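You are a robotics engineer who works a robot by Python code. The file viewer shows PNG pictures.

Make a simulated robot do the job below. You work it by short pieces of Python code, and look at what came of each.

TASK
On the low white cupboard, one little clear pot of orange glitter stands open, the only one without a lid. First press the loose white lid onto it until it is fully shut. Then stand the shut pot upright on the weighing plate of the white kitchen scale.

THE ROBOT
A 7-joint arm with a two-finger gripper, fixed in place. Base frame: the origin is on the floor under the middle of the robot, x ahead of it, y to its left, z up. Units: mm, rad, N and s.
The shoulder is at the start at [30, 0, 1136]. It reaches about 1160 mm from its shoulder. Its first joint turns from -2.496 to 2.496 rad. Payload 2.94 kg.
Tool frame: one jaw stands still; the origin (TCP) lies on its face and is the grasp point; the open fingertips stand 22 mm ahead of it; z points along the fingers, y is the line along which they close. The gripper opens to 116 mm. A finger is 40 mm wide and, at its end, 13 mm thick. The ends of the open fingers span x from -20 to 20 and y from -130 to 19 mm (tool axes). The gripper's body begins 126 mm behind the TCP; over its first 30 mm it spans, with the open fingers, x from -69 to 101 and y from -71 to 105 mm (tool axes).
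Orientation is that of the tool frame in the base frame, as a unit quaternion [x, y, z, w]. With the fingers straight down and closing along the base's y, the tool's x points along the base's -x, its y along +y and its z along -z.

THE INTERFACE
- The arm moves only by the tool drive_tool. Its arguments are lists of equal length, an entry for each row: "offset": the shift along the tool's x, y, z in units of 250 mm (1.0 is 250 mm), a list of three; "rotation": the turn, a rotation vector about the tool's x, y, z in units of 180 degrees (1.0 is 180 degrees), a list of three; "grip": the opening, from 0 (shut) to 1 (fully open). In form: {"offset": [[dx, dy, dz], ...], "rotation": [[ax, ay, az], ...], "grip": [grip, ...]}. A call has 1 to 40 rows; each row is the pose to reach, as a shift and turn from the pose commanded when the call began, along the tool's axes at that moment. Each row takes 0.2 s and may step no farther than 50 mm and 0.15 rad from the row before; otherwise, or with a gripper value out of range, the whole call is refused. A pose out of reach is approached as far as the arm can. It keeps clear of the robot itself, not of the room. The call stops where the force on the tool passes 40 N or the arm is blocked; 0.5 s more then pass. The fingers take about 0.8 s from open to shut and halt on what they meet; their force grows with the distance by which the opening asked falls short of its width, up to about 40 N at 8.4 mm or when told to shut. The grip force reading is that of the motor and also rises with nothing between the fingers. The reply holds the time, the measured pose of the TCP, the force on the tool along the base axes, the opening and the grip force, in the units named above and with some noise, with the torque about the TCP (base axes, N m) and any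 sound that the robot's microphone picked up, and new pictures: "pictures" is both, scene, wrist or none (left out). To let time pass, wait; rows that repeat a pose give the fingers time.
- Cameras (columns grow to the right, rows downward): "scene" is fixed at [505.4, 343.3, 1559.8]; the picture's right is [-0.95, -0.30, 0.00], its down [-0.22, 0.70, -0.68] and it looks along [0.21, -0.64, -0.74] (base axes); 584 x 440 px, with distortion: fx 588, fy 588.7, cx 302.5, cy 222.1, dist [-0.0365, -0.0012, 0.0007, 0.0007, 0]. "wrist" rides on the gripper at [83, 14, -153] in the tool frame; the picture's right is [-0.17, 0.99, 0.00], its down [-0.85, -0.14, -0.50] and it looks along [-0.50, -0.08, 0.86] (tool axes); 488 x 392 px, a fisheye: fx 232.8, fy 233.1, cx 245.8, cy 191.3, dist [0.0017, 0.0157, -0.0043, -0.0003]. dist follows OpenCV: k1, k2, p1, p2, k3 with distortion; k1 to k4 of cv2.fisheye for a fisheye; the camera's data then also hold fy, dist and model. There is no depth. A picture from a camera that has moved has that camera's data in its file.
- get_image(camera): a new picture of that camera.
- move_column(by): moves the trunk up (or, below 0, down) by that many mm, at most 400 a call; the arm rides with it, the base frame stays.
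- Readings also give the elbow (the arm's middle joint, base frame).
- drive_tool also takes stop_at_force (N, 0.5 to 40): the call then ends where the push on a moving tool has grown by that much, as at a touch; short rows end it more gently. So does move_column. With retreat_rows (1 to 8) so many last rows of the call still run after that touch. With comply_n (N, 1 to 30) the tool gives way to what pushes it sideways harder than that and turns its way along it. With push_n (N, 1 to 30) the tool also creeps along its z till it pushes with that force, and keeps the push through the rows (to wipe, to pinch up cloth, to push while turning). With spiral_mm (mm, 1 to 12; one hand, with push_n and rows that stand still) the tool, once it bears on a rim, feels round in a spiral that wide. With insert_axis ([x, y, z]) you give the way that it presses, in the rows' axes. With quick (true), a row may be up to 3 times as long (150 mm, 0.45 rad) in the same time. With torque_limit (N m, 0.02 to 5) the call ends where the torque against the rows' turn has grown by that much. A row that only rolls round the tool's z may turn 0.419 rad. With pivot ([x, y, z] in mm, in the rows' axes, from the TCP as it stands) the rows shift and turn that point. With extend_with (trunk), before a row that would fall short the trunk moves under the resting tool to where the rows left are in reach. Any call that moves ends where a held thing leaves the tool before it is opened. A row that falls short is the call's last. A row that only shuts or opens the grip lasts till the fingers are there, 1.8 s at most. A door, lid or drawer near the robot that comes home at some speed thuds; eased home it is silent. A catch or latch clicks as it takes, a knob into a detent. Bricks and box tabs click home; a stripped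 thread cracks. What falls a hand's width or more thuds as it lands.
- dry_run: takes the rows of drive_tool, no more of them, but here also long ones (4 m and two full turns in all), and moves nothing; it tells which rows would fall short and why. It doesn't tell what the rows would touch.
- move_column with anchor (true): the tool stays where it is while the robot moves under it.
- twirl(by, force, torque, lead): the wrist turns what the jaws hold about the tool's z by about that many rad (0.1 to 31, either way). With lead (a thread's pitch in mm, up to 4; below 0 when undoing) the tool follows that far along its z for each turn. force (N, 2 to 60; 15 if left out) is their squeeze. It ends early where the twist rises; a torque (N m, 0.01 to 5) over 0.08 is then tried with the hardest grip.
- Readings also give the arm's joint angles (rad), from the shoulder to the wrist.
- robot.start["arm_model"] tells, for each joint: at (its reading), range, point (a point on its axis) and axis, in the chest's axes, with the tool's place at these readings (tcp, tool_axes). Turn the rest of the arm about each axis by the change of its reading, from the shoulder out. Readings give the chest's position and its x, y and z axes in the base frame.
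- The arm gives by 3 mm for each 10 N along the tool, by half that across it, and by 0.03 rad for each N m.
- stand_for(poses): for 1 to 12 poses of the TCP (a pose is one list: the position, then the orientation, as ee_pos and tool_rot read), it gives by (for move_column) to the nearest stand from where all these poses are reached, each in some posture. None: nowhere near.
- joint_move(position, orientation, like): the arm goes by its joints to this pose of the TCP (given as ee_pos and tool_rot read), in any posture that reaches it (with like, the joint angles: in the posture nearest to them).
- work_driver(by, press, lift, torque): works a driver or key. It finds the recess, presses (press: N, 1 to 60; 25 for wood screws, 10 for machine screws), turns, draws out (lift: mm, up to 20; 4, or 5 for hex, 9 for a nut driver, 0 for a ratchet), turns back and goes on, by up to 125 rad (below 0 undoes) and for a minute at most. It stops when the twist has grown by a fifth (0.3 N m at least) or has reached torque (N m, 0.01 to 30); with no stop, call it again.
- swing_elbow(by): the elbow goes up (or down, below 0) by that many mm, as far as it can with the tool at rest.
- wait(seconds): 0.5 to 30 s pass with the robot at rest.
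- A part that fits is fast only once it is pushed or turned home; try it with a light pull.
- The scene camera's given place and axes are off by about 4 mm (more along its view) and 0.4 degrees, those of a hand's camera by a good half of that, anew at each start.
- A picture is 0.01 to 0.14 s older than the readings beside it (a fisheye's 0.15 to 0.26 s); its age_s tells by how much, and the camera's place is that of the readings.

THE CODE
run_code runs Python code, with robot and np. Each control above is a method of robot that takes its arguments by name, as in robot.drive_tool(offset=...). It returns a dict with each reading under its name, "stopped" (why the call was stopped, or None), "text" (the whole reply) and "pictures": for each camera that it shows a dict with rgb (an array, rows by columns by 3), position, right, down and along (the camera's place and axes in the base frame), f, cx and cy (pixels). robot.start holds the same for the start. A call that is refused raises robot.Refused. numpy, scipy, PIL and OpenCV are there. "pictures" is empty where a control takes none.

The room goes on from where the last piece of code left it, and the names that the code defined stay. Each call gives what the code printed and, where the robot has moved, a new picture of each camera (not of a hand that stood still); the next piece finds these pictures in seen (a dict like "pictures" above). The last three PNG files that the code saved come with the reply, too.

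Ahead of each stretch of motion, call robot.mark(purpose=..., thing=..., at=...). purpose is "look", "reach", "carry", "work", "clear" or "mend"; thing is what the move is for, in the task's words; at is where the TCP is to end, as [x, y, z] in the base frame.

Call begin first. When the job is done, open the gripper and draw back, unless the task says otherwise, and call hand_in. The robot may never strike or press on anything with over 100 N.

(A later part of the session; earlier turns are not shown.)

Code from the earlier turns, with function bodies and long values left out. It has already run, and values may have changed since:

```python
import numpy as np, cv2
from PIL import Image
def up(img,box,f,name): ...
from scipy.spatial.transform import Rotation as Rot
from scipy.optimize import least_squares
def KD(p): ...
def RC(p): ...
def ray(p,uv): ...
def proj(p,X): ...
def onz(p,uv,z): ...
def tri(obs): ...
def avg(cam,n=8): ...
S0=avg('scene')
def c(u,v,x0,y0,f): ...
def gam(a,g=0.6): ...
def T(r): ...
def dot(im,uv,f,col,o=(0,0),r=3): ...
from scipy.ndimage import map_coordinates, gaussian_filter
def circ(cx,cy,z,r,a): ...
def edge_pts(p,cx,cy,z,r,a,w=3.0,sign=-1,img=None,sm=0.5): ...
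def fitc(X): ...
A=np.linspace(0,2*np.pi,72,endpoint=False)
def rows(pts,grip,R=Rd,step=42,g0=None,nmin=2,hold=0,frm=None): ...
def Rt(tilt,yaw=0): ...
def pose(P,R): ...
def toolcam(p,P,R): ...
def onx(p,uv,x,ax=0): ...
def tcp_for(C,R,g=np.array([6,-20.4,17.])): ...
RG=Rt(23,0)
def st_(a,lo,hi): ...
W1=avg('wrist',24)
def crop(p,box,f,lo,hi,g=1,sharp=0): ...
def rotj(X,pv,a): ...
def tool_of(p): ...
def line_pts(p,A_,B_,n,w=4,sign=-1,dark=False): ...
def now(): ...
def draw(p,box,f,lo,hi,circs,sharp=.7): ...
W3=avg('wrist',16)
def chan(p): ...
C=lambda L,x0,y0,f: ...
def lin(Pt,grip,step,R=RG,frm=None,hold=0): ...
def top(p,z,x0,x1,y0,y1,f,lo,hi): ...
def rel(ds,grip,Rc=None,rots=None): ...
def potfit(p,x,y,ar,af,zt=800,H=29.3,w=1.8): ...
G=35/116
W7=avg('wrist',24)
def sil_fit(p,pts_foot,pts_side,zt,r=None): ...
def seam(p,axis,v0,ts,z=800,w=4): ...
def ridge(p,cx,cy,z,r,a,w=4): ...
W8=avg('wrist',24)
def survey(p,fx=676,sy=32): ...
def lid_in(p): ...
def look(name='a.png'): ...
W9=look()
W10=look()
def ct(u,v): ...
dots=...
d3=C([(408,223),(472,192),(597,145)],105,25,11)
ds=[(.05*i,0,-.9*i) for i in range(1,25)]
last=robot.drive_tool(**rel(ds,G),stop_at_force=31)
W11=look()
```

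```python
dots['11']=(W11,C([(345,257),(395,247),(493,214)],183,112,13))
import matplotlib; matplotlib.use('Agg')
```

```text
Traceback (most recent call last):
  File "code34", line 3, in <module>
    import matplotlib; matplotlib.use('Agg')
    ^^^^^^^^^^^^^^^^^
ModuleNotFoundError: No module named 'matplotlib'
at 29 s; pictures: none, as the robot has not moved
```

```python
dots['11']=(W11,C([(345,257),(395,247),(493,214)],183,112,13))
def front(p,l,f=20,lo=60,hi=190):
    # picture mapped onto the upright plane through the lid's axis, facing the camera
    d=l[:2]-p['position'][:2];d/=np.linalg.norm(d);n=np.array([-d[1],d[0],0])
    zs=np.arange(22,-62,-1/ (f/2));ts=np.arange(-25,25,1/f)
    Z,Tt=np.meshgrid(zs,ts,indexing='ij');X=l+Tt[...,None]*n+Z[...,None]*np.array([0,0,1.])
    uv=proj(p,X.reshape(-1,3)).astype(np.float32).reshape(*Z.shape,2)
    a=np.stack([map_coordinates(p['f32'][...,k],[uv[...,1],uv[...,0]],order=3) for k in range(3)],-1)
    return a,zs,ts
ims=[]
for k,(p,uv) in dots.items():
    fx,sy,zr=survey(p);dz=zr-845.6;X=onz(p,uv,803+dz).mean(0);l=lid_in(p)
    print(k,'dots-seams',round(X[0]-(fx-.37*dz),2),round(X[1]-sy,2),'dots-lid',(X-l).round(2))
    u,st=edge_pts(p,l[0],l[1],l[2],20.5,np.radians(np.arange(-66,48,3)),w=2,sign=1)
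    Xe=onz(p,u[st>0],l[2]);r=least_squares(lambda q:np.hypot(Xe[:,0]-q[0],Xe[:,1]-q[1])-20.5,l[:2]);print('  far arc centre - lid',(r.x-l[:2]).round(2),(fitc(Xe)[0]-[l[0],l[1],0]).round(2))
    a,zs,ts=front(p,l,12)
    if k in('7','10','11'):
        im=st_(a,60,185).copy()
        for t in (-20.7,-19,0,19,20.7): im[::6,int((t+25)*12)]=(255,0,0)
        ims.append(im)
Image.fromarray(np.hstack(ims)).save('a.png')
```

```text
front 675.6 side 31.5 ramekin z 845.08 [ 769.74 -142.5    42.56]
7 dots-seams 58.94 -15.08 dots-lid [-17.17  -1.33 -50.22]
  far arc centre - lid [-0.15 -0.16] [ 0.78 -0.33 19.69]
front 677.4 side 32.2 ramekin z 845.12 [ 770.95 -141.8    42.58]
8 dots-seams 59.24 -15.14 dots-lid [-14.7   -1.38 -39.48]
  far arc centre - lid [-0.1 -0.1] [ 0.65 -0.23 19.85]
front 678.2 side 33.3 ramekin z 845.95 [ 772.08 -140.7    42.68]
9 dots-seams 59.74 -15.11 dots-lid [-14.79  -0.96 -35.75]
  far arc centre - lid [-0.15 -0.05] [ 0.43 -0.15 20.  ]
front 676.9 side 34.2 ramekin z 845.08 [ 770.73 -139.8    42.57]
10 dots-seams 60.71 -15.43 dots-lid [-15.16  -0.93 -35.85]
  far arc centre - lid [-0.12 -0.05] [ 0.64 -0.19 19.84]
front 679.0 side 33.55 ramekin z 845.78 [ 772.7  -140.45   42.7 ]
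11 dots-seams 61.14 -15.28 dots-lid [-17.65  -0.76 -34.67]
  far arc centre - lid [ 0.68 -0.05] [ 0.29  0.03 20.85]
at 29 s; pictures: a.png
```

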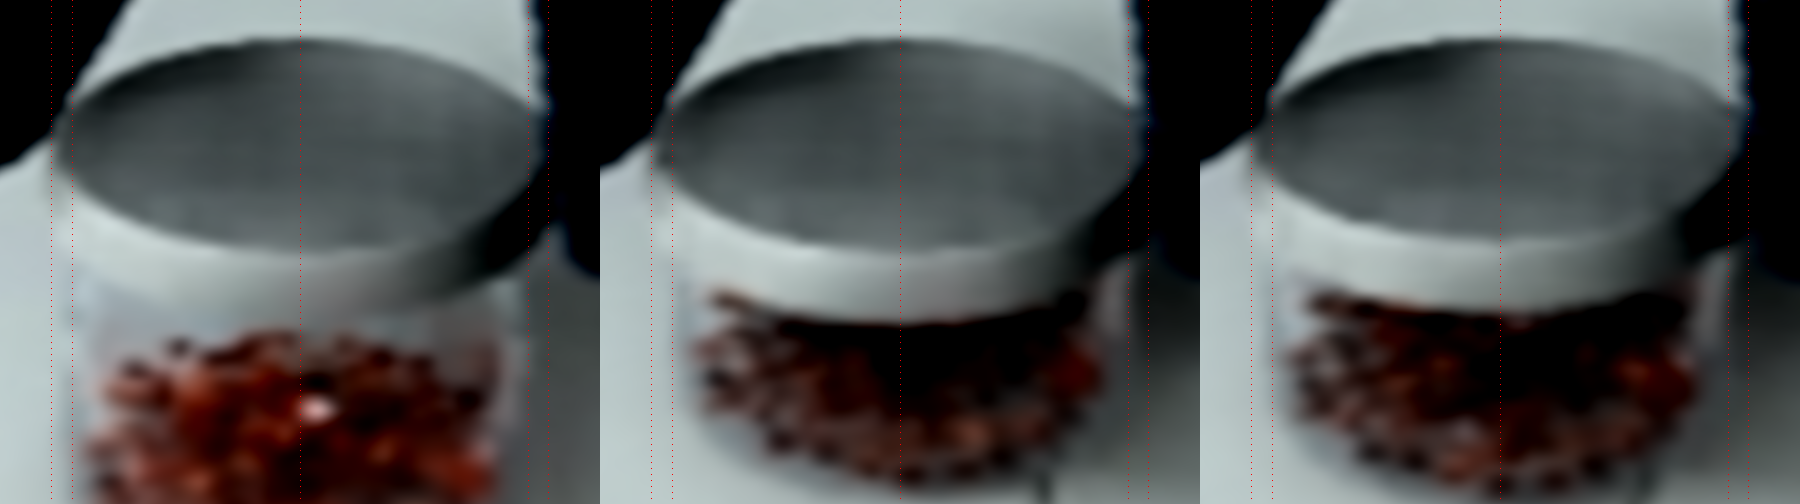

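```python
def lid_edges(p,l=None):
    l=lid_in(p) if l is None else l
    u1,s1=edge_pts(p,l[0],l[1],l[2],20.5,np.radians(np.arange(-72,46,2)),w=2.2,sign=1)
    u2,s2=edge_pts(p,l[0],l[1],l[2],19.3,np.radians(np.arange(150,250,2)),w=2.4,sign=1)
    u3,s3=edge_pts(p,l[0],l[1],l[2],20,np.radians(np.arange(84,118,2)),w=2.2,sign=-1)
    return u1[s1>0],u2[s2>0],u3[s3>0]
def lid_pose(p,E,radii=(20.4,19.6,20.3),zfix=None):
    l=lid_in(p);z=l[2] if zfix is None else zfix
    def f(q):
        n=Rot.from_rotvec([q[2],q[3],0]).apply([0,0,1.]);c0=np.array([q[0],q[1],z]);o=[]
        for uv,r in zip(E,radii):
            d=ray(p,uv);X=p['position']+d*(((c0-p['position'])@n)/(d@n))[:,None];o.append(np.linalg.norm(X-c0,axis=1)-r*q[4])
        return np.concatenate(o)
    r=least_squares(f,[l[0],l[1],0,0,1],loss='soft_l1',f_scale=.2);q=r.x
    return np.r_[q[:2]-l[:2],np.degrees(q[2:4]),q[4]].round(3),round(np.std(r.fun),2)
ims=[]
for k,(p,_) in dots.items():
    E=lid_edges(p);print(k,lid_pose(p,E),[len(e) for e in E])
    if k in('10','11'):
        im=crop(p,(185,140,255,198),14,30,185,1,.5)
        for uv in np.vstack(E): dot(im,uv,14,(255,0,0),(185,140),1)
        ims.append(im)
Image.fromarray(np.vstack(ims)).save('a.png')
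```

```text
7 (array([-0.044, -0.158, -0.06 , -0.001,  1.   ]), np.float64(0.26)) [59, 50, 17]
8 (array([-0.032, -0.152,  0.124, -0.102,  1.   ]), np.float64(0.26)) [59, 50, 17]
9 (array([-0.038, -0.153,  0.252,  0.107,  1.002]), np.float64(0.22)) [59, 50, 17]
10 (array([-0.036, -0.16 ,  0.262,  0.006,  1.001]), np.float64(0.25)) [59, 50, 17]
11 (array([ 0.982, -0.626,  1.387,  1.179,  1.014]), np.float64(0.29)) [59, 50, 17]
at 29 s; pictures: a.png
```

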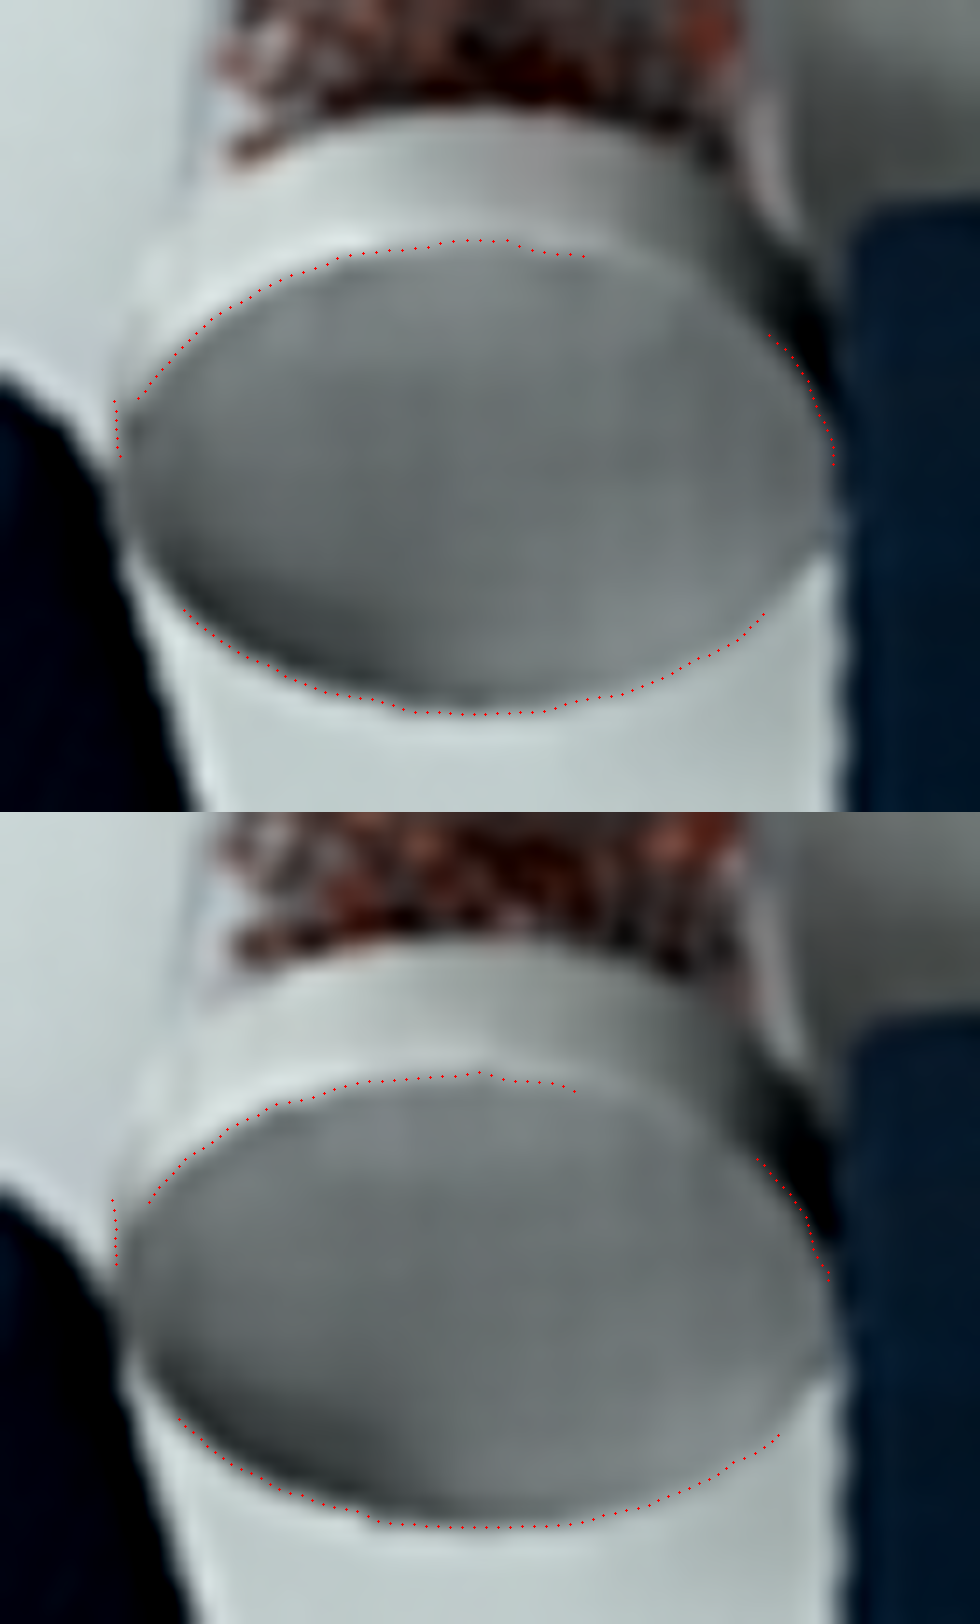

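```python
o=[robot.wait(seconds=0.5) for _ in range(3)]
for r in o: print(r['mean force'],r['wrist_torque'],r['ee_pos'],r['tool_rot'])
W12=look();print(lid_pose(W12,lid_edges(W12)))
```

```text
[0.39, 0.37, 4.27] [-0.07, 0.06, 0.01] [757.8, 38.7, 850.9] [-0.005, 0.979, -0.009, 0.202]
[0.5, 0.25, 4.3] [-0.07, 0.06, 0.01] [757.7, 38.6, 850.9] [-0.005, 0.979, -0.009, 0.202]
[0.06, -0.27, 4.52] [-0.1, 0.03, -0.01] [757.6, 38.6, 850.9] [-0.005, 0.979, -0.009, 0.202]
[759.6  39.3 850.5] [-0.0204 -0.0092  0.0049]
front 679.2 side 33.849999999999994 ramekin z 845.89 [ 772.43 -140.15   42.58]
lid [757.23  18.81 837.79] pot by seams 754.5 19.849999999999994
(array([ 0.96 , -0.599,  1.308,  1.042,  1.01 ]), np.float64(0.28))
at 30 s; pictures: scene, wrist, a.png
```

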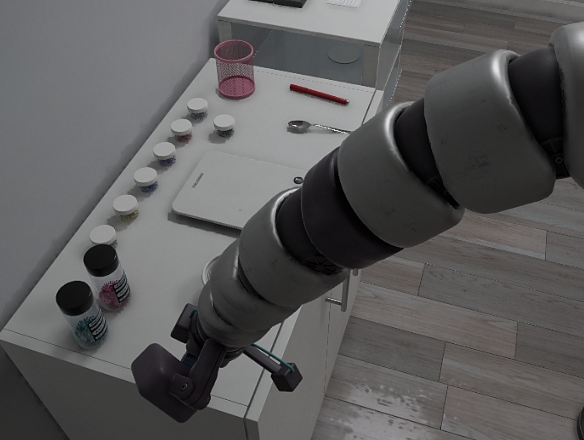

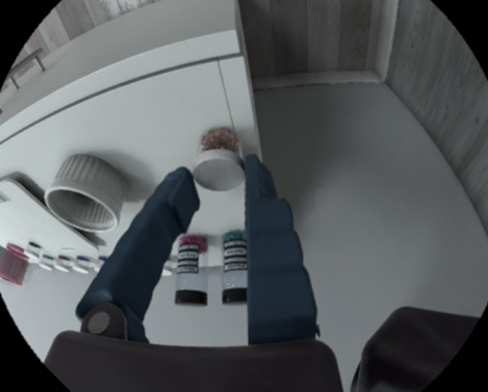

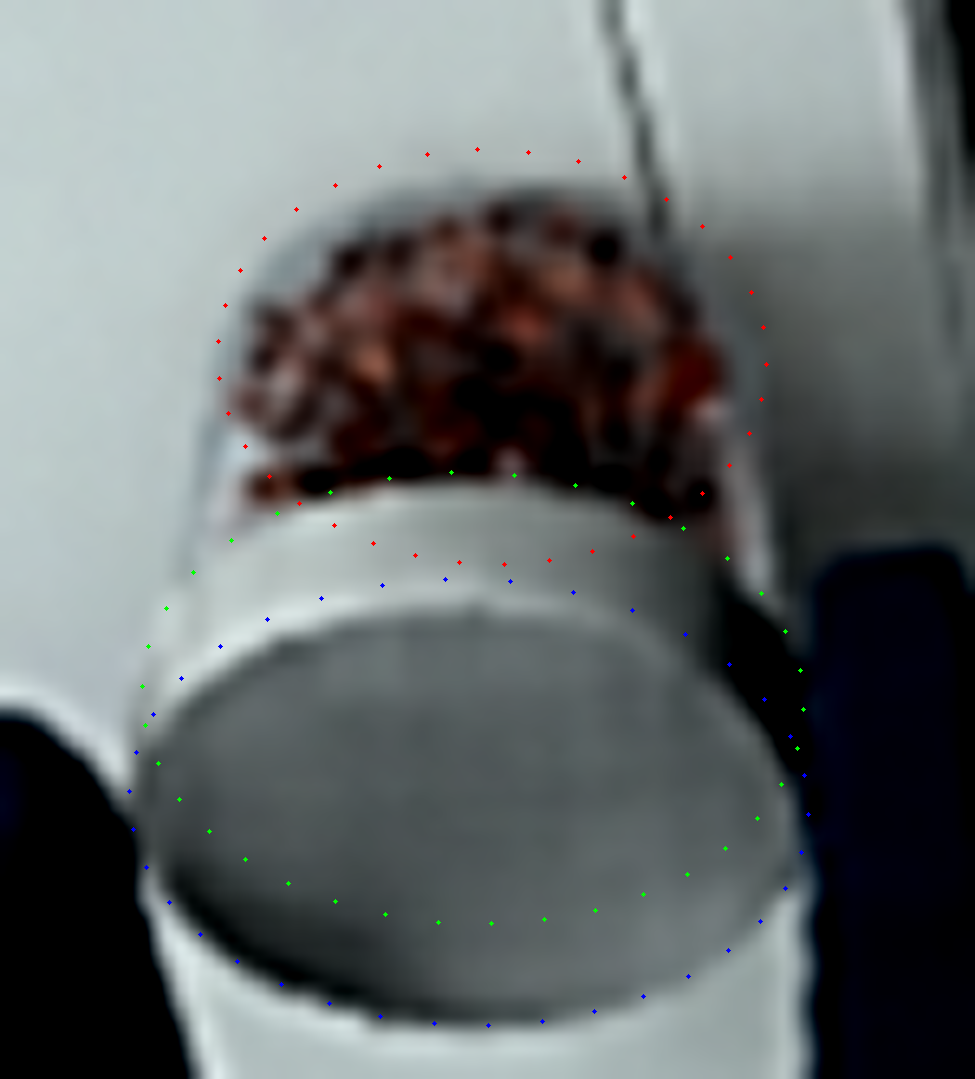

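```python
robot.mark(purpose='work',thing='loose white lid onto the pot of orange glitter',at=[755,39.5,846])
Rn=tool_of(W12)[1]
piv=(np.array([-3,-20.7,-20.3])@Rn).tolist()
ds=[(0,.1,.9),(.2,.3,1.7),(.3,.5,1.9),(0,.5,1.9),(-.8,.5,1.8),(-1.7,.5,1.7),(-2.6,.5,1.6),(-3.3,.5,1.5),(-3.5,.5,1.5),(-3.5,.5,1.5)]
rs=[(-.004,.01,0),(-.012,.035,0),(-.017,.06,0)]+[(-.018,.07,0)]*7
last=robot.drive_tool(**rel(ds,G,Rn,rs),pivot=piv);print(last['text'])
W13=look();print(lid_pose(W13,lid_edges(W13)))
```

```text
time: 32.4
ee_pos: [755.9, 39.2, 851.9]
tool_rot: [-0.007, 0.985, -0.015, 0.171]
wrist_force: [-0.3, 0.3, 1.6]
wrist_torque: [0.0, -0.04, 0.04]
grip_width: 42.7
grasp_force: 39.0
joint angles: [0.063, 0.456, -0.112, 0.248, -0.084, 0.148, 0.22]
elbow: [502.4, 31.9, 1307.5]
joints allow a turn about the tool's z of: [3.316, -3.491]
trunk travel left (down, up): [-314.0, 176.0]
chest position: [2.7, 0.2, 1219.4]
chest axes: [[1.0, 0.0, -0.0024], [0.0, 1.0, -0.0002], [0.0024, 0.0002, 1.0]]
[756.3  39.4 850. ] [-0.0308  0.0568  0.0051]
front 677.0 side 33.55 ramekin z 845.19 [ 770.77 -140.45   42.58]
lid [753.04  18.83 837.75] pot by seams 752.3 19.549999999999997
(array([ 0.901, -0.601,  0.728,  4.833,  1.011]), np.float64(0.18))
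at 32 s; pictures: scene, wrist, a.png
```

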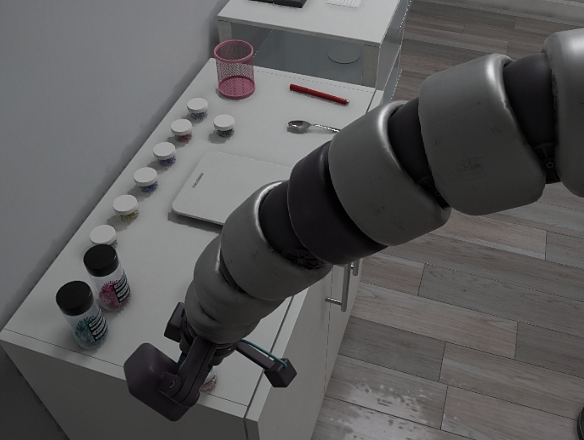

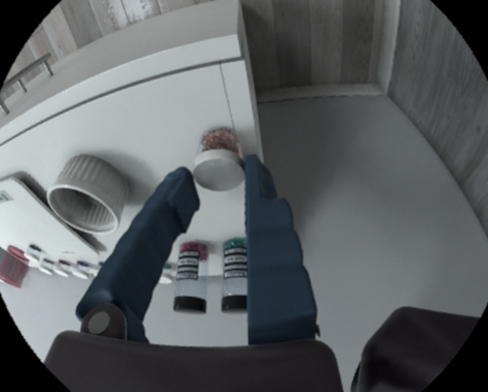

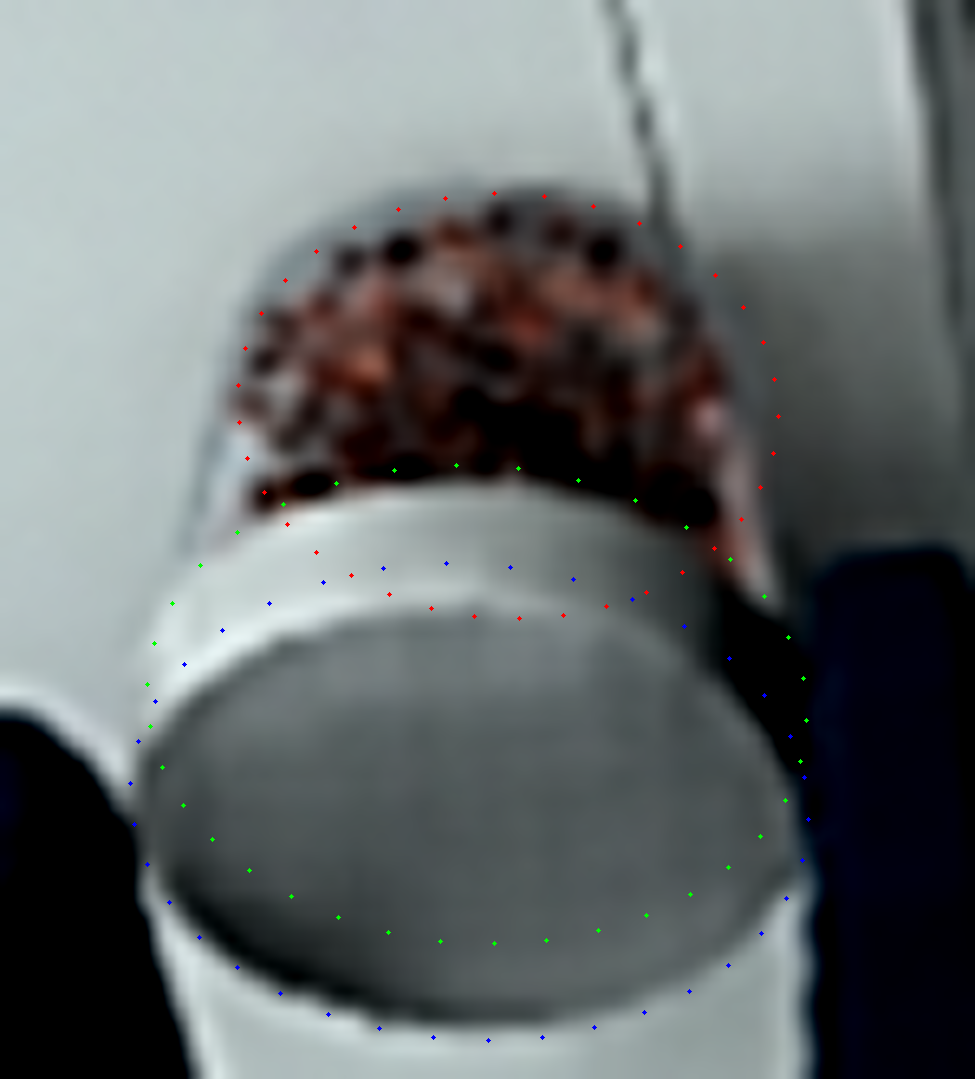

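```python
def shutH(p,uv):
    q,_=lid_pose(p,lid_edges(p));l=lid_in(p)+[q[0],q[1],0];l=p['position']+(l-p['position'])/q[4]
    Rl=Rot.from_rotvec(np.radians([q[2]-.15,q[3],0])).as_matrix()
    r=least_squares(lambda h:proj(p,l+Rl@np.array([-15.83,-1.05+h[1],3-h[0]]))-uv.mean(0),[38,0])
    return l.round(2),r.x.round(2)
dots['12']=(W12,C([(350,262),(398,252),(500,219)],183,112,13));dots['13']=(W13,C([(350,262),(400,250),(500,219)],183,112,13))
for k,(p,uv) in dots.items(): print(k,shutH(p,uv))
S13=avg('scene',16)
Image.fromarray(crop(S13,(170,345,240,410),14,20,160,.8,.5)).save('b.png')
```

```text
7 (array([751.86,  17.59, 852.7 ]), array([55.11, -0.29]))
8 (array([751.48,  18.28, 842.  ]), array([40.97,  0.19]))
9 (array([752.29,  19.06, 839.34]), array([37.16,  0.55]))
10 (array([752.79,  19.58, 838.46]), array([37.86,  0.44]))
11 (array([756.82,  18.9 , 839.51]), array([39.84, -0.4 ]))
12 (array([756.84,  18.57, 838.97]), array([39.54, -0.07]))
13 (array([752.56,  18.64, 839.14]), array([39.51,  0.  ]))
at 32 s; pictures: b.png
```

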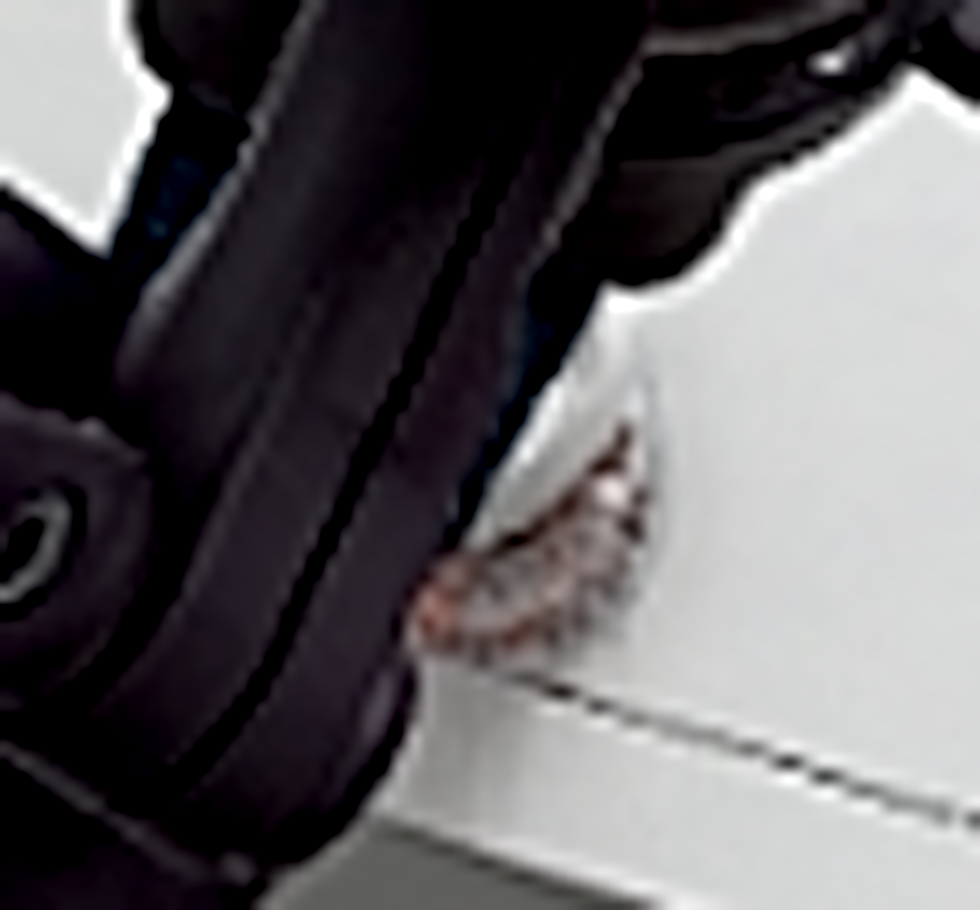

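```python
a3=C([(450,678),(372,623),(342,323),(472,192),(408,223),(597,145),(780,287),(670,230),(447,358),(520,404),(728,405)],105,25,11)
a7=C([(350,550),(292,508),(280,312),(422,197),(363,208),(530,160),(675,270),(597,228),(392,322),(455,352),(633,378)],185,108,15)
W7c=dict(W7);W7c['position']=W7['position']+[2.1,.9,.5];W3c=dict(W3);W3c['position']=W3['position']+[0,0,-.3]
for u,v in zip(a3,a7): print((tri([(W3c,u),(W7c,v)])[0]-[753.2,18.4,800]).round(1))
def model(p,x,y,H,box,f,lo,hi,z0=800):
    return draw(p,box,f,lo,hi,[((x,y,z0+H,20.5),(0,0,255)),((x,y,z0+H-8.6,20.7),(0,255,0)),((x,y,z0,18.7),(255,0,0))],.5)
out=[]
for a in ((316,792),(458,594),(589,414),(1010,217)):
    uv=c(*a,80,90,7);box=(int(uv[0])-18,int(uv[1])-13,int(uv[0])+20,int(uv[1])+25);row=[]
    for H in (32,38):
        X=onz(S0,uv,800+H);e,st=edge_pts(S0,X[0],X[1],800+H,20.5,A);q,_=fitc(onz(S0,e[st>0],800+H))
        row.append(model(S0,q[0],q[1],H,box,10,40,165))
    out.append(np.vstack(row))
Image.fromarray(np.hstack(out)).save('a.png')
Image.fromarray(draw(S0,(183,356,221,394),10,40,165,[((759.7,11,829.3,18.7),(0,255,0)),((759.7,11,800,18.7),(255,0,0))],.5)).save('b.png')
```

```text
[ 10.1 -13.4   3.3]
[  5.1 -15.9   4.1]
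[-11.6 -11.2   5. ]
[-15.9  -2.1   2.8]
[-15.3  -6.    2.1]
[-15.9   4.3   1.1]
[-5.6 11.   0.7]
[-10.7   7.1   2.1]
[-8.1 -5.9  4.2]
[-4.3 -3.1  3.6]
[-1.3  7.6  5.1]
at 32 s; pictures: a.png, b.png
```

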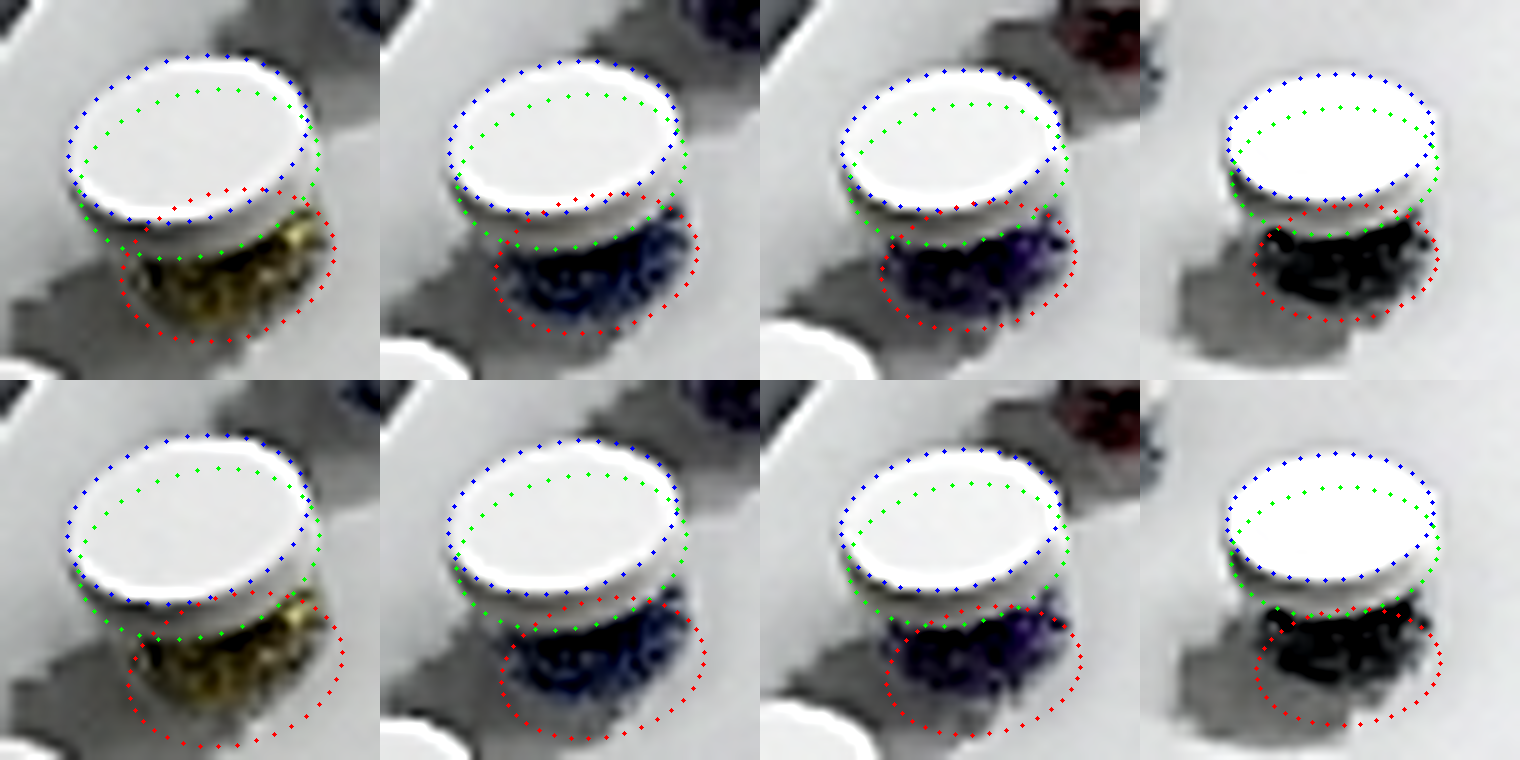

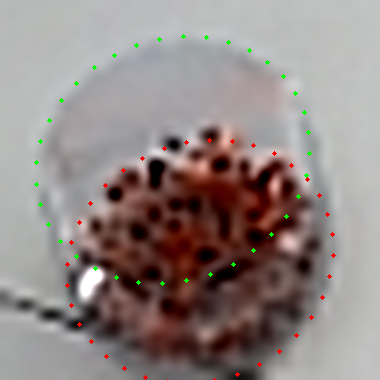

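```python
Rn=tool_of(W13)[1]
u=np.array([.15,.4,.7,.92,1])
ds=[(-2.2*t,.2*t,-1.5*t) for t in u]+[(-2.2-.1*i,.2,-1.5-1.0*i) for i in (1,2,3,4,4,4)]
rs=[(-.009*t,-.083*t,0) for t in u]+[(-.009,-.083,0)]*6
last=robot.drive_tool(**rel(ds,G,Rn,rs),pivot=piv);print(last['text'])
W14=look();print(lid_pose(W14,lid_edges(W14)))
```

```text
time: 34.7
ee_pos: [752.4, 39.5, 849.6]
tool_rot: [-0.01, 0.977, -0.022, 0.211]
wrist_force: [-0.7, -0.1, 14.8]
mean force: [-1.42, -0.21, 15.24]
wrist_torque: [-0.16, 0.17, 0.0]
grip_width: 42.7
grasp_force: 38.7
joint angles: [0.066, 0.442, -0.133, 0.288, -0.237, 0.086, 0.403]
elbow: [493.4, 42.8, 1311.7]
joints allow a turn about the tool's z of: [3.316, -3.491]
trunk travel left (down, up): [-314.0, 176.0]
chest position: [1.6, 0.0, 1219.9]
chest axes: [[1.0, 0.0, -0.0012], [0.0, 1.0, -0.0001], [0.0012, 0.0001, 1.0]]
[753.3  40.2 848.4] [-0.049  -0.0232  0.0085]
front 678.0 side 33.45 ramekin z 844.62 [ 772.25 -140.55   42.57]
lid [751.12  19.32 836.27] pot by seams 753.3 19.450000000000003
(array([ 1.134, -0.631, -0.134,  0.581,  1.009]), np.float64(0.27))
at 35 s; pictures: scene, wrist, a.png
```

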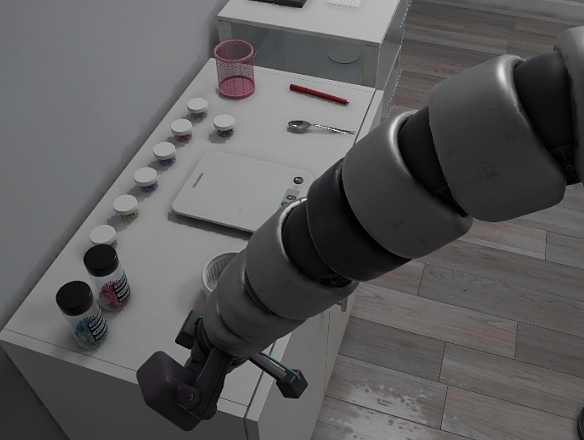

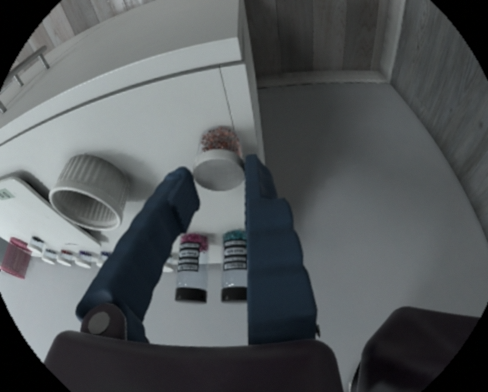

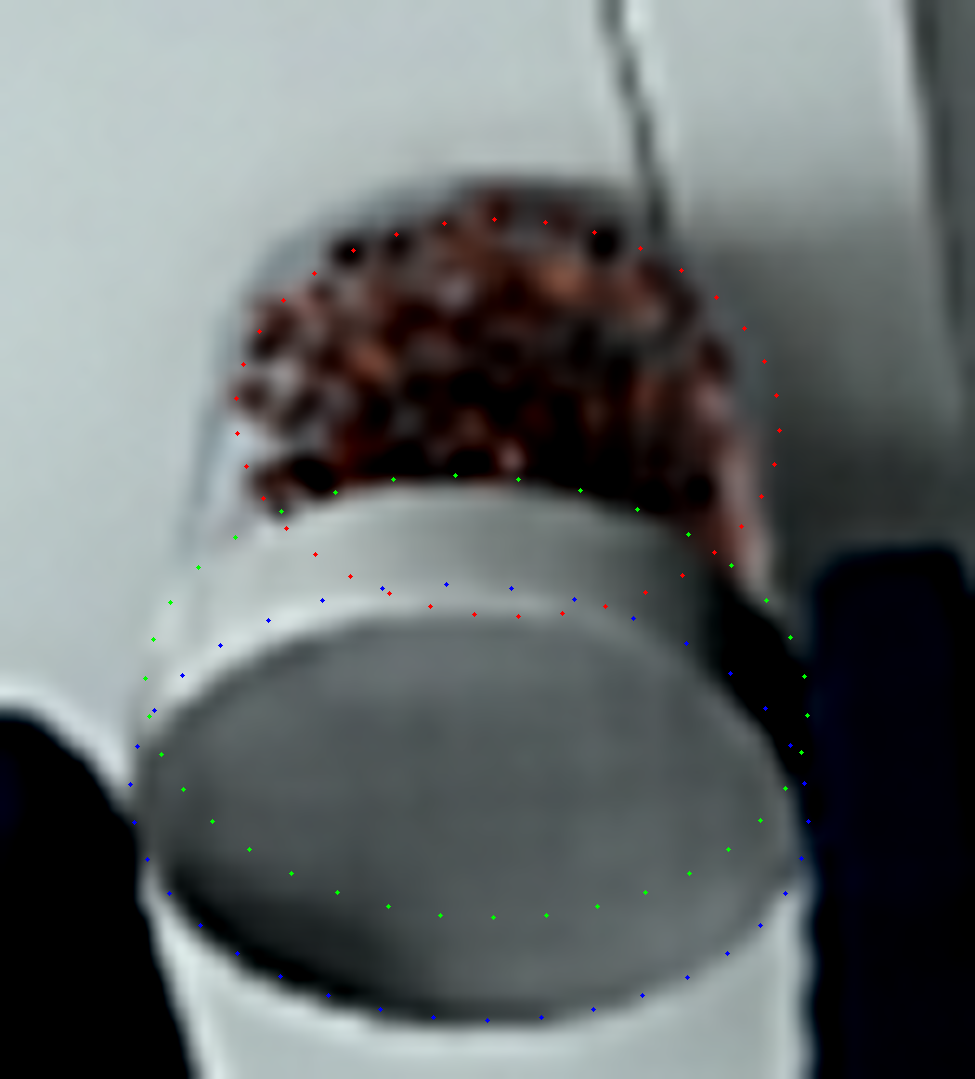

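```python
Rn=tool_of(W14)[1]
ds=[(0,0,-1.0*i) for i in (1,2,3,4,4.2,4.2,4.2)]
rs=[(.008*t,.006*t,0) for t in (.25,.5,.75,1,1,1,1)]
last=robot.drive_tool(**rel(ds,G,Rn,rs),pivot=piv);print(last['text'])
W15=look();print(lid_pose(W15,lid_edges(W15)))
```

```text
time: 36.2
ee_pos: [753.6, 38.9, 849.6]
tool_rot: [-0.009, 0.978, -0.02, 0.209]
wrist_force: [-0.6, 0.1, 20.7]
mean force: [-1.65, 0.48, 21.67]
wrist_torque: [-0.23, 0.14, -0.03]
grip_width: 42.7
grasp_force: 39.1
joint angles: [0.063, 0.443, -0.126, 0.284, -0.211, 0.087, 0.37]
elbow: [496.5, 39.7, 1310.6]
joints allow a turn about the tool's z of: [3.316, -3.491]
trunk travel left (down, up): [-314.0, 176.0]
chest position: [1.1, 0.0, 1219.9]
chest axes: [[1.0, 0.0, -0.0008], [0.0, 1.0, -0.0001], [0.0008, 0.0001, 1.0]]
[754.1  40.3 849.8] [-0.0441 -0.0232  0.0072]
front 678.2 side 33.6 ramekin z 846.25 [ 772.27 -140.4    42.8 ]
lid [751.87  19.51 837.58] pot by seams 753.5 19.6
(array([ 1.148, -0.558, -0.07 ,  0.948,  1.002]), np.float64(0.31))
at 36 s; pictures: scene, wrist, a.png
```

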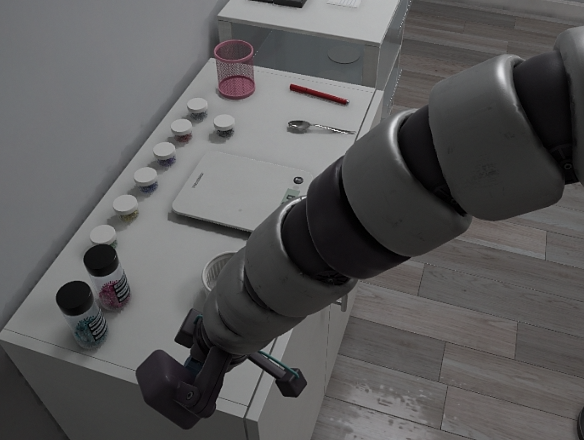

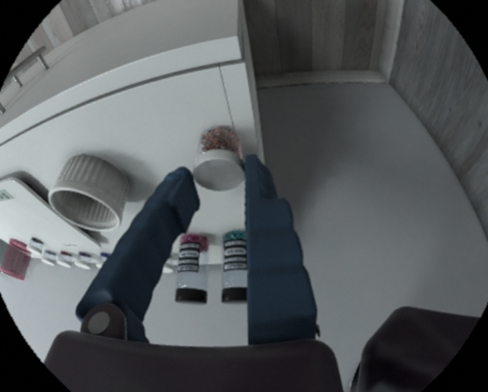

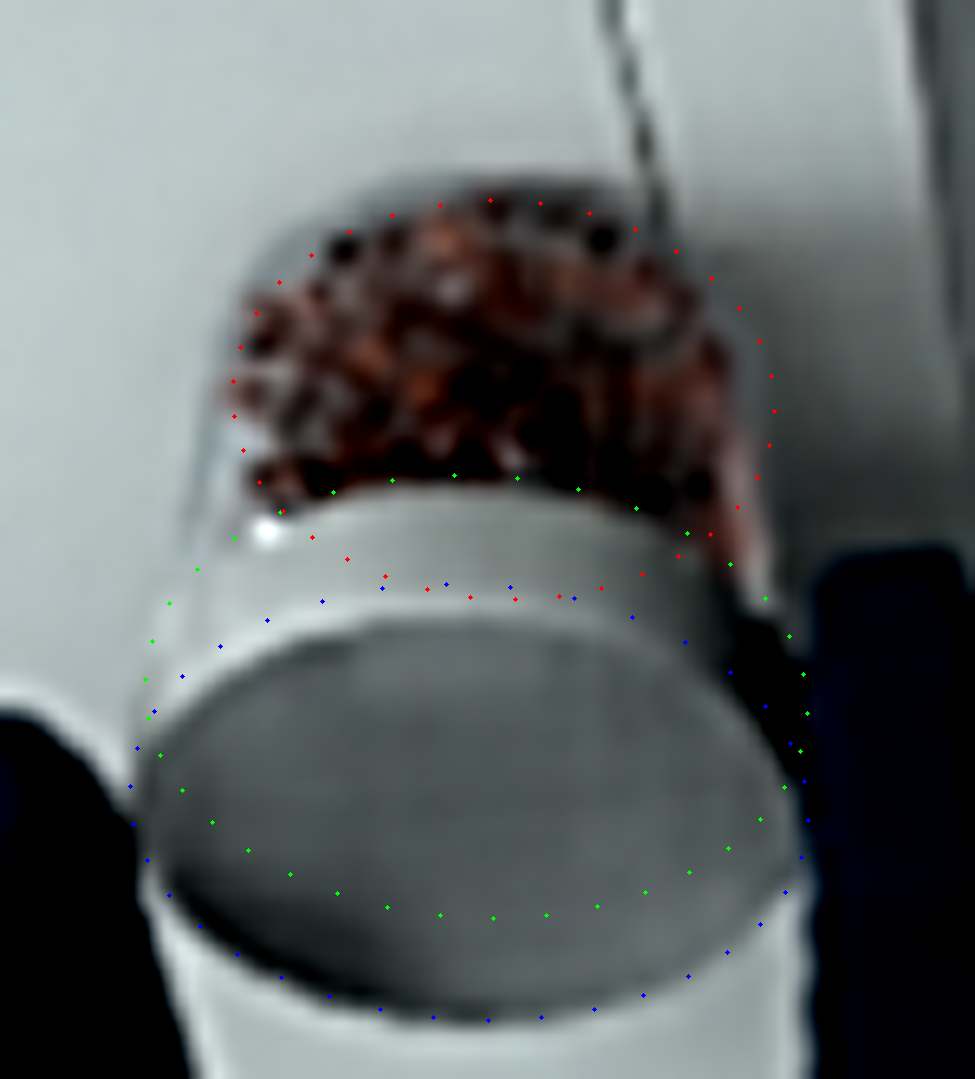

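```python
Rn=tool_of(W15)[1]
ii=np.array([1,2,3,4,5,6,7,7.5,7.5,7.5])
ds=[(-.2*i,0,-1.0*i) for i in ii]
rs=[(.001*i,0,0) for i in ii]
last=robot.drive_tool(**rel(ds,G,Rn,rs),pivot=piv,stop_at_force=16);print(last['text'])
W16=look();print(lid_pose(W16,lid_edges(W16)))
```

```text
time: 38.4
ee_pos: [754.3, 39.1, 845.6]
tool_rot: [-0.009, 0.977, -0.021, 0.21]
wrist_force: [1.1, 0.3, 27.5]
mean force: [1.93, -0.1, 26.88]
wrist_torque: [-0.62, 0.14, 0.06]
grip_width: 42.7
grasp_force: 39.6
joint angles: [0.063, 0.447, -0.126, 0.283, -0.232, 0.087, 0.391]
elbow: [492.7, 36.4, 1305.5]
joints allow a turn about the tool's z of: [3.316, -3.491]
trunk travel left (down, up): [-314.0, 176.0]
chest position: [0.8, 0.2, 1220.0]
chest axes: [[1.0, -0.0001, -0.0006], [0.0001, 1.0, -0.0001], [0.0006, 0.0001, 1.0]]
[754.1  39.5 844.7] [-0.046  -0.0224  0.0043]
front 677.2 side 33.4 ramekin z 845.42 [ 770.83 -140.6    42.57]
lid [751.87  18.69 832.55] pot by seams 752.5 19.4
(array([-0.875, -0.627,  0.705,  6.294,  1.021]), np.float64(1.08))
at 38 s; pictures: scene, wrist, a.png
```

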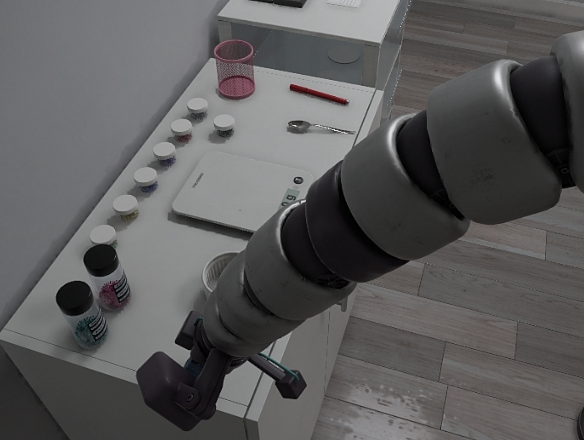

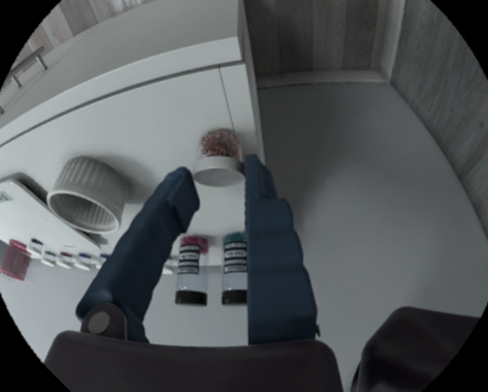

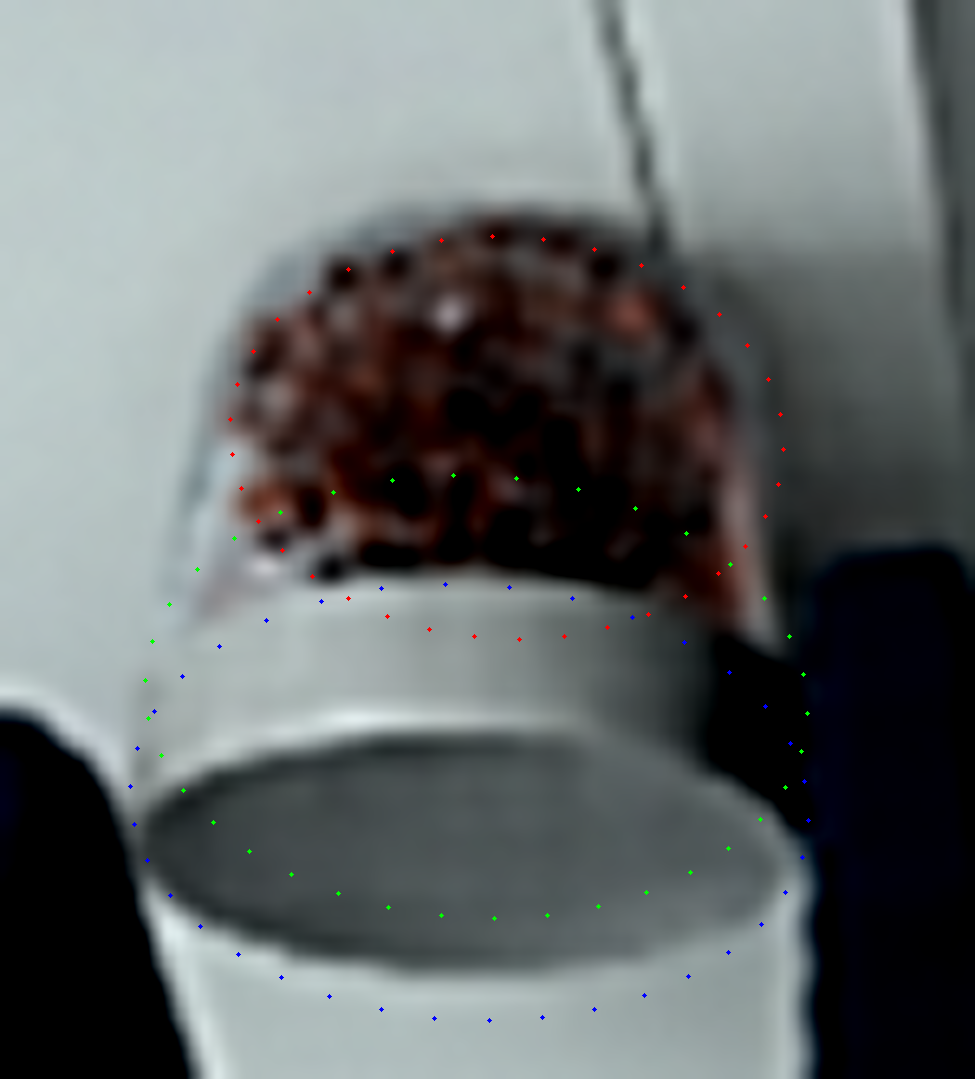

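```python
def circ3(c0,Rl,r,a,dz=0): return c0+np.c_[r*np.cos(a),r*np.sin(a),np.full(len(a),dz)]@Rl.T
def lid_fit(p,c0,roll,pitch):
    g=gaussian_filter(p['f32'].mean(2),.5);q=np.array([c0[0],c0[1],np.radians(roll),np.radians(pitch),1.]);z=c0[2]
    for w in (4,2.2,1.8):
        Rl=Rot.from_rotvec([q[2],q[3],0]).as_matrix();E=[]
        for r,angs,sg in ((20.4,np.arange(-72,46,2),1),(19.6,np.arange(150,246,2),1),(20.3,np.arange(84,118,2),-1)):
            o=[]
            for t in np.radians(angs):
                uv=proj(p,circ3(np.array([q[0],q[1],z]),Rl,np.linspace(r-w,r+w,61),np.full(61,t)))
                d=np.gradient(map_coordinates(g,[uv[:,1],uv[:,0]],order=3))*sg;i=np.argmax(d)
                if 0<i<60:o.append(uv[i])
            if o:E.append((np.array(o),r))
        def f(q):
            n=Rot.from_rotvec([q[2],q[3],0]).apply([0,0,1.]);c1=np.array([q[0],q[1],z]);o=[]
            for uv,r in E:
                d=ray(p,uv);X=p['position']+d*(((c1-p['position'])@n)/(d@n))[:,None];o.append(np.linalg.norm(X-c1,axis=1)-r*q[4])
            return np.concatenate(o)
        r_=least_squares(f,q,loss='soft_l1',f_scale=.2);q=r_.x
    return np.array([q[0],q[1],z]).round(2),np.degrees(q[2:4]).round(2),round(q[4],3),round(np.std(r_.fun),2)
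L=lid_fit(W16,onz(W16,c(468,853,183,112,13),835.5),0,20);print(L)
print(lid_fit(W15,lid_in(W15)+[0,0,1],0,0))
d16=C([(343,275),(395,265),(495,235)],183,112,13)
pot=onz(W16,d16,802.3).mean(0)[:2]+[15.7,1.2];print('pot',pot)
Rl=Rot.from_rotvec(np.radians([*L[1],0])).as_matrix();print('mouth',L[0]+Rl@[0,0,-8.6])
im=crop(W16,(183,112,258,195),13,30,190,1,1)
for X,col in ((circ3(L[0],Rl,20.5,A),(0,0,255)),(circ3(L[0],Rl,20.7,A,-8.8),(0,255,0)),(circ(*pot,829.8,19,A),(255,255,0)),(circ(*pot,799.8,18.7,A),(255,0,0))):
    for uv in proj(W16,X): dot(im,uv,13,col,(183,112),2)
Image.fromarray(im).save('a.png')
```

```text
(array([752.09,  18.49, 835.5 ]), array([ 2.3 , 17.05]), np.float64(0.988), np.float64(0.37))
(array([751.83,  19.26, 838.58]), array([-0.06,  0.98]), np.float64(0.994), np.float64(0.3))
pot [748.24124881  19.11051287]
mouth [749.56910851  18.83006161 827.28480285]
at 38 s; pictures: a.png
```

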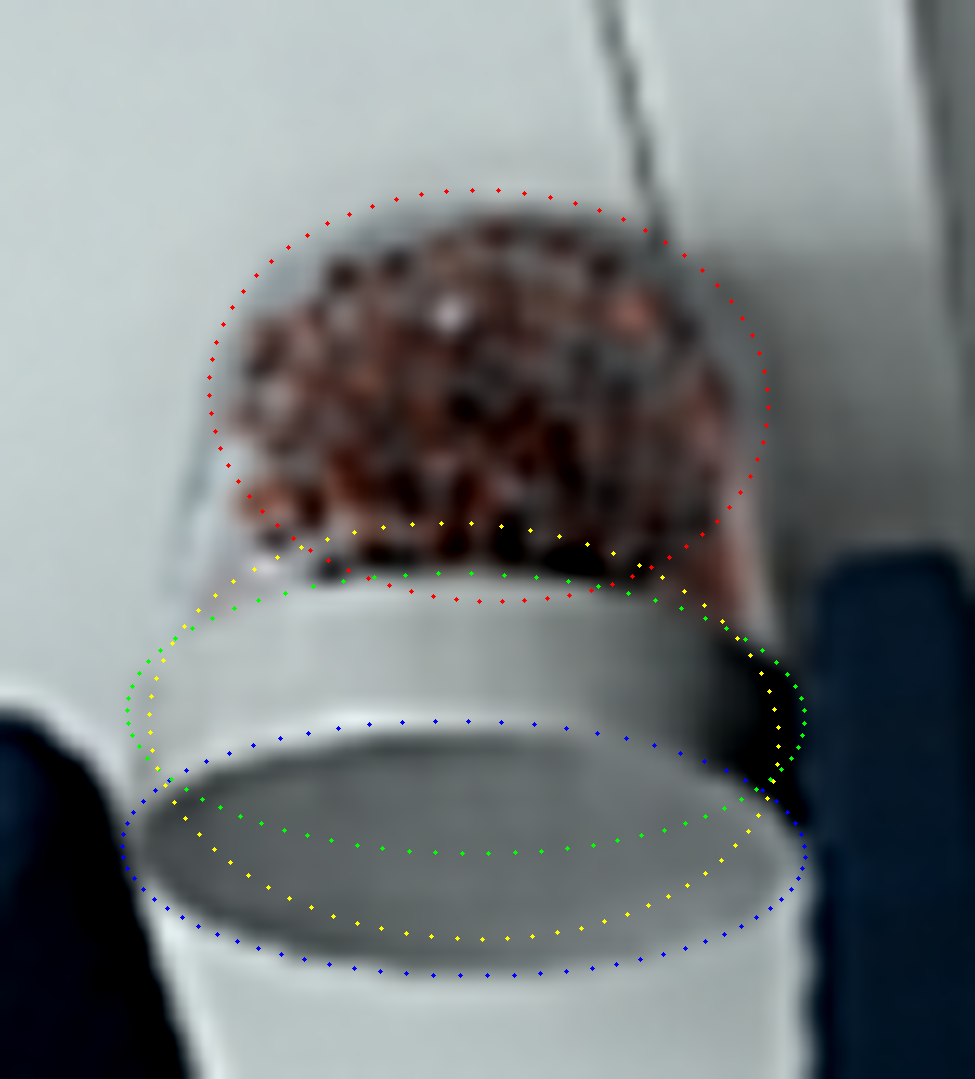

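```python
robot.mark(purpose='mend',thing='loose white lid onto the pot of orange glitter',at=[751,39,841])
Pn,Rn=tool_of(W16)
piv=((np.array([751,18.7,831])-Pn)@Rn).tolist()
u=np.array([.15,.35,.55,.75,.9,1,1,1,1])
ds=[(-3.2*t,0,0) for t in u]
rs=[(0,-.06*t,0) for t in u]
last=robot.drive_tool(**rel(ds,G,Rn,rs),pivot=piv);print(last['text'])
def look2(pitch=17,dz=3,name='a.png'):
    p=avg('wrist',24);print(tool_of(p)[0].round(1),Rot.from_matrix(tool_of(p)[1]@RG.T).as_rotvec().round(4))
    survey(p);L=lid_fit(p,lid_in(p)+[0,0,dz],0,pitch);print(L)
    Image.fromarray(crop(p,(183,112,258,195),13,30,190,1,1)).save(name);return p
W17=look2(12)
```

```text
time: 40.3
ee_pos: [749.8, 39.8, 845.8]
tool_rot: [-0.01, 0.971, -0.021, 0.238]
wrist_force: [4.4, 0.0, 29.1]
mean force: [5.11, -0.02, 29.79]
wrist_torque: [-0.7, 0.04, 0.08]
grip_width: 42.7
grasp_force: 39.1
joint angles: [0.157, 0.438, -0.216, 0.304, -0.428, 0.049, 0.674]
elbow: [484.1, 39.1, 1305.8]
joints allow a turn about the tool's z of: [2.269, -3.84]
trunk travel left (down, up): [-314.0, 176.0]
chest position: [0.8, 0.2, 1220.0]
chest axes: [[1.0, 0.0, -0.0006], [0.0, 1.0, -0.0001], [0.0006, 0.0001, 1.0]]
[749.9  39.9 844.2] [-0.047  -0.0788  0.0104]
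front 676.9 side 33.8 ramekin z 844.71 [ 770.97 -140.2    42.54]
(array([748.79,  19.06, 834.95]), array([ 1.96, 16.74]), np.float64(0.987), np.float64(0.46))
at 40 s; pictures: scene, wrist, a.png
```

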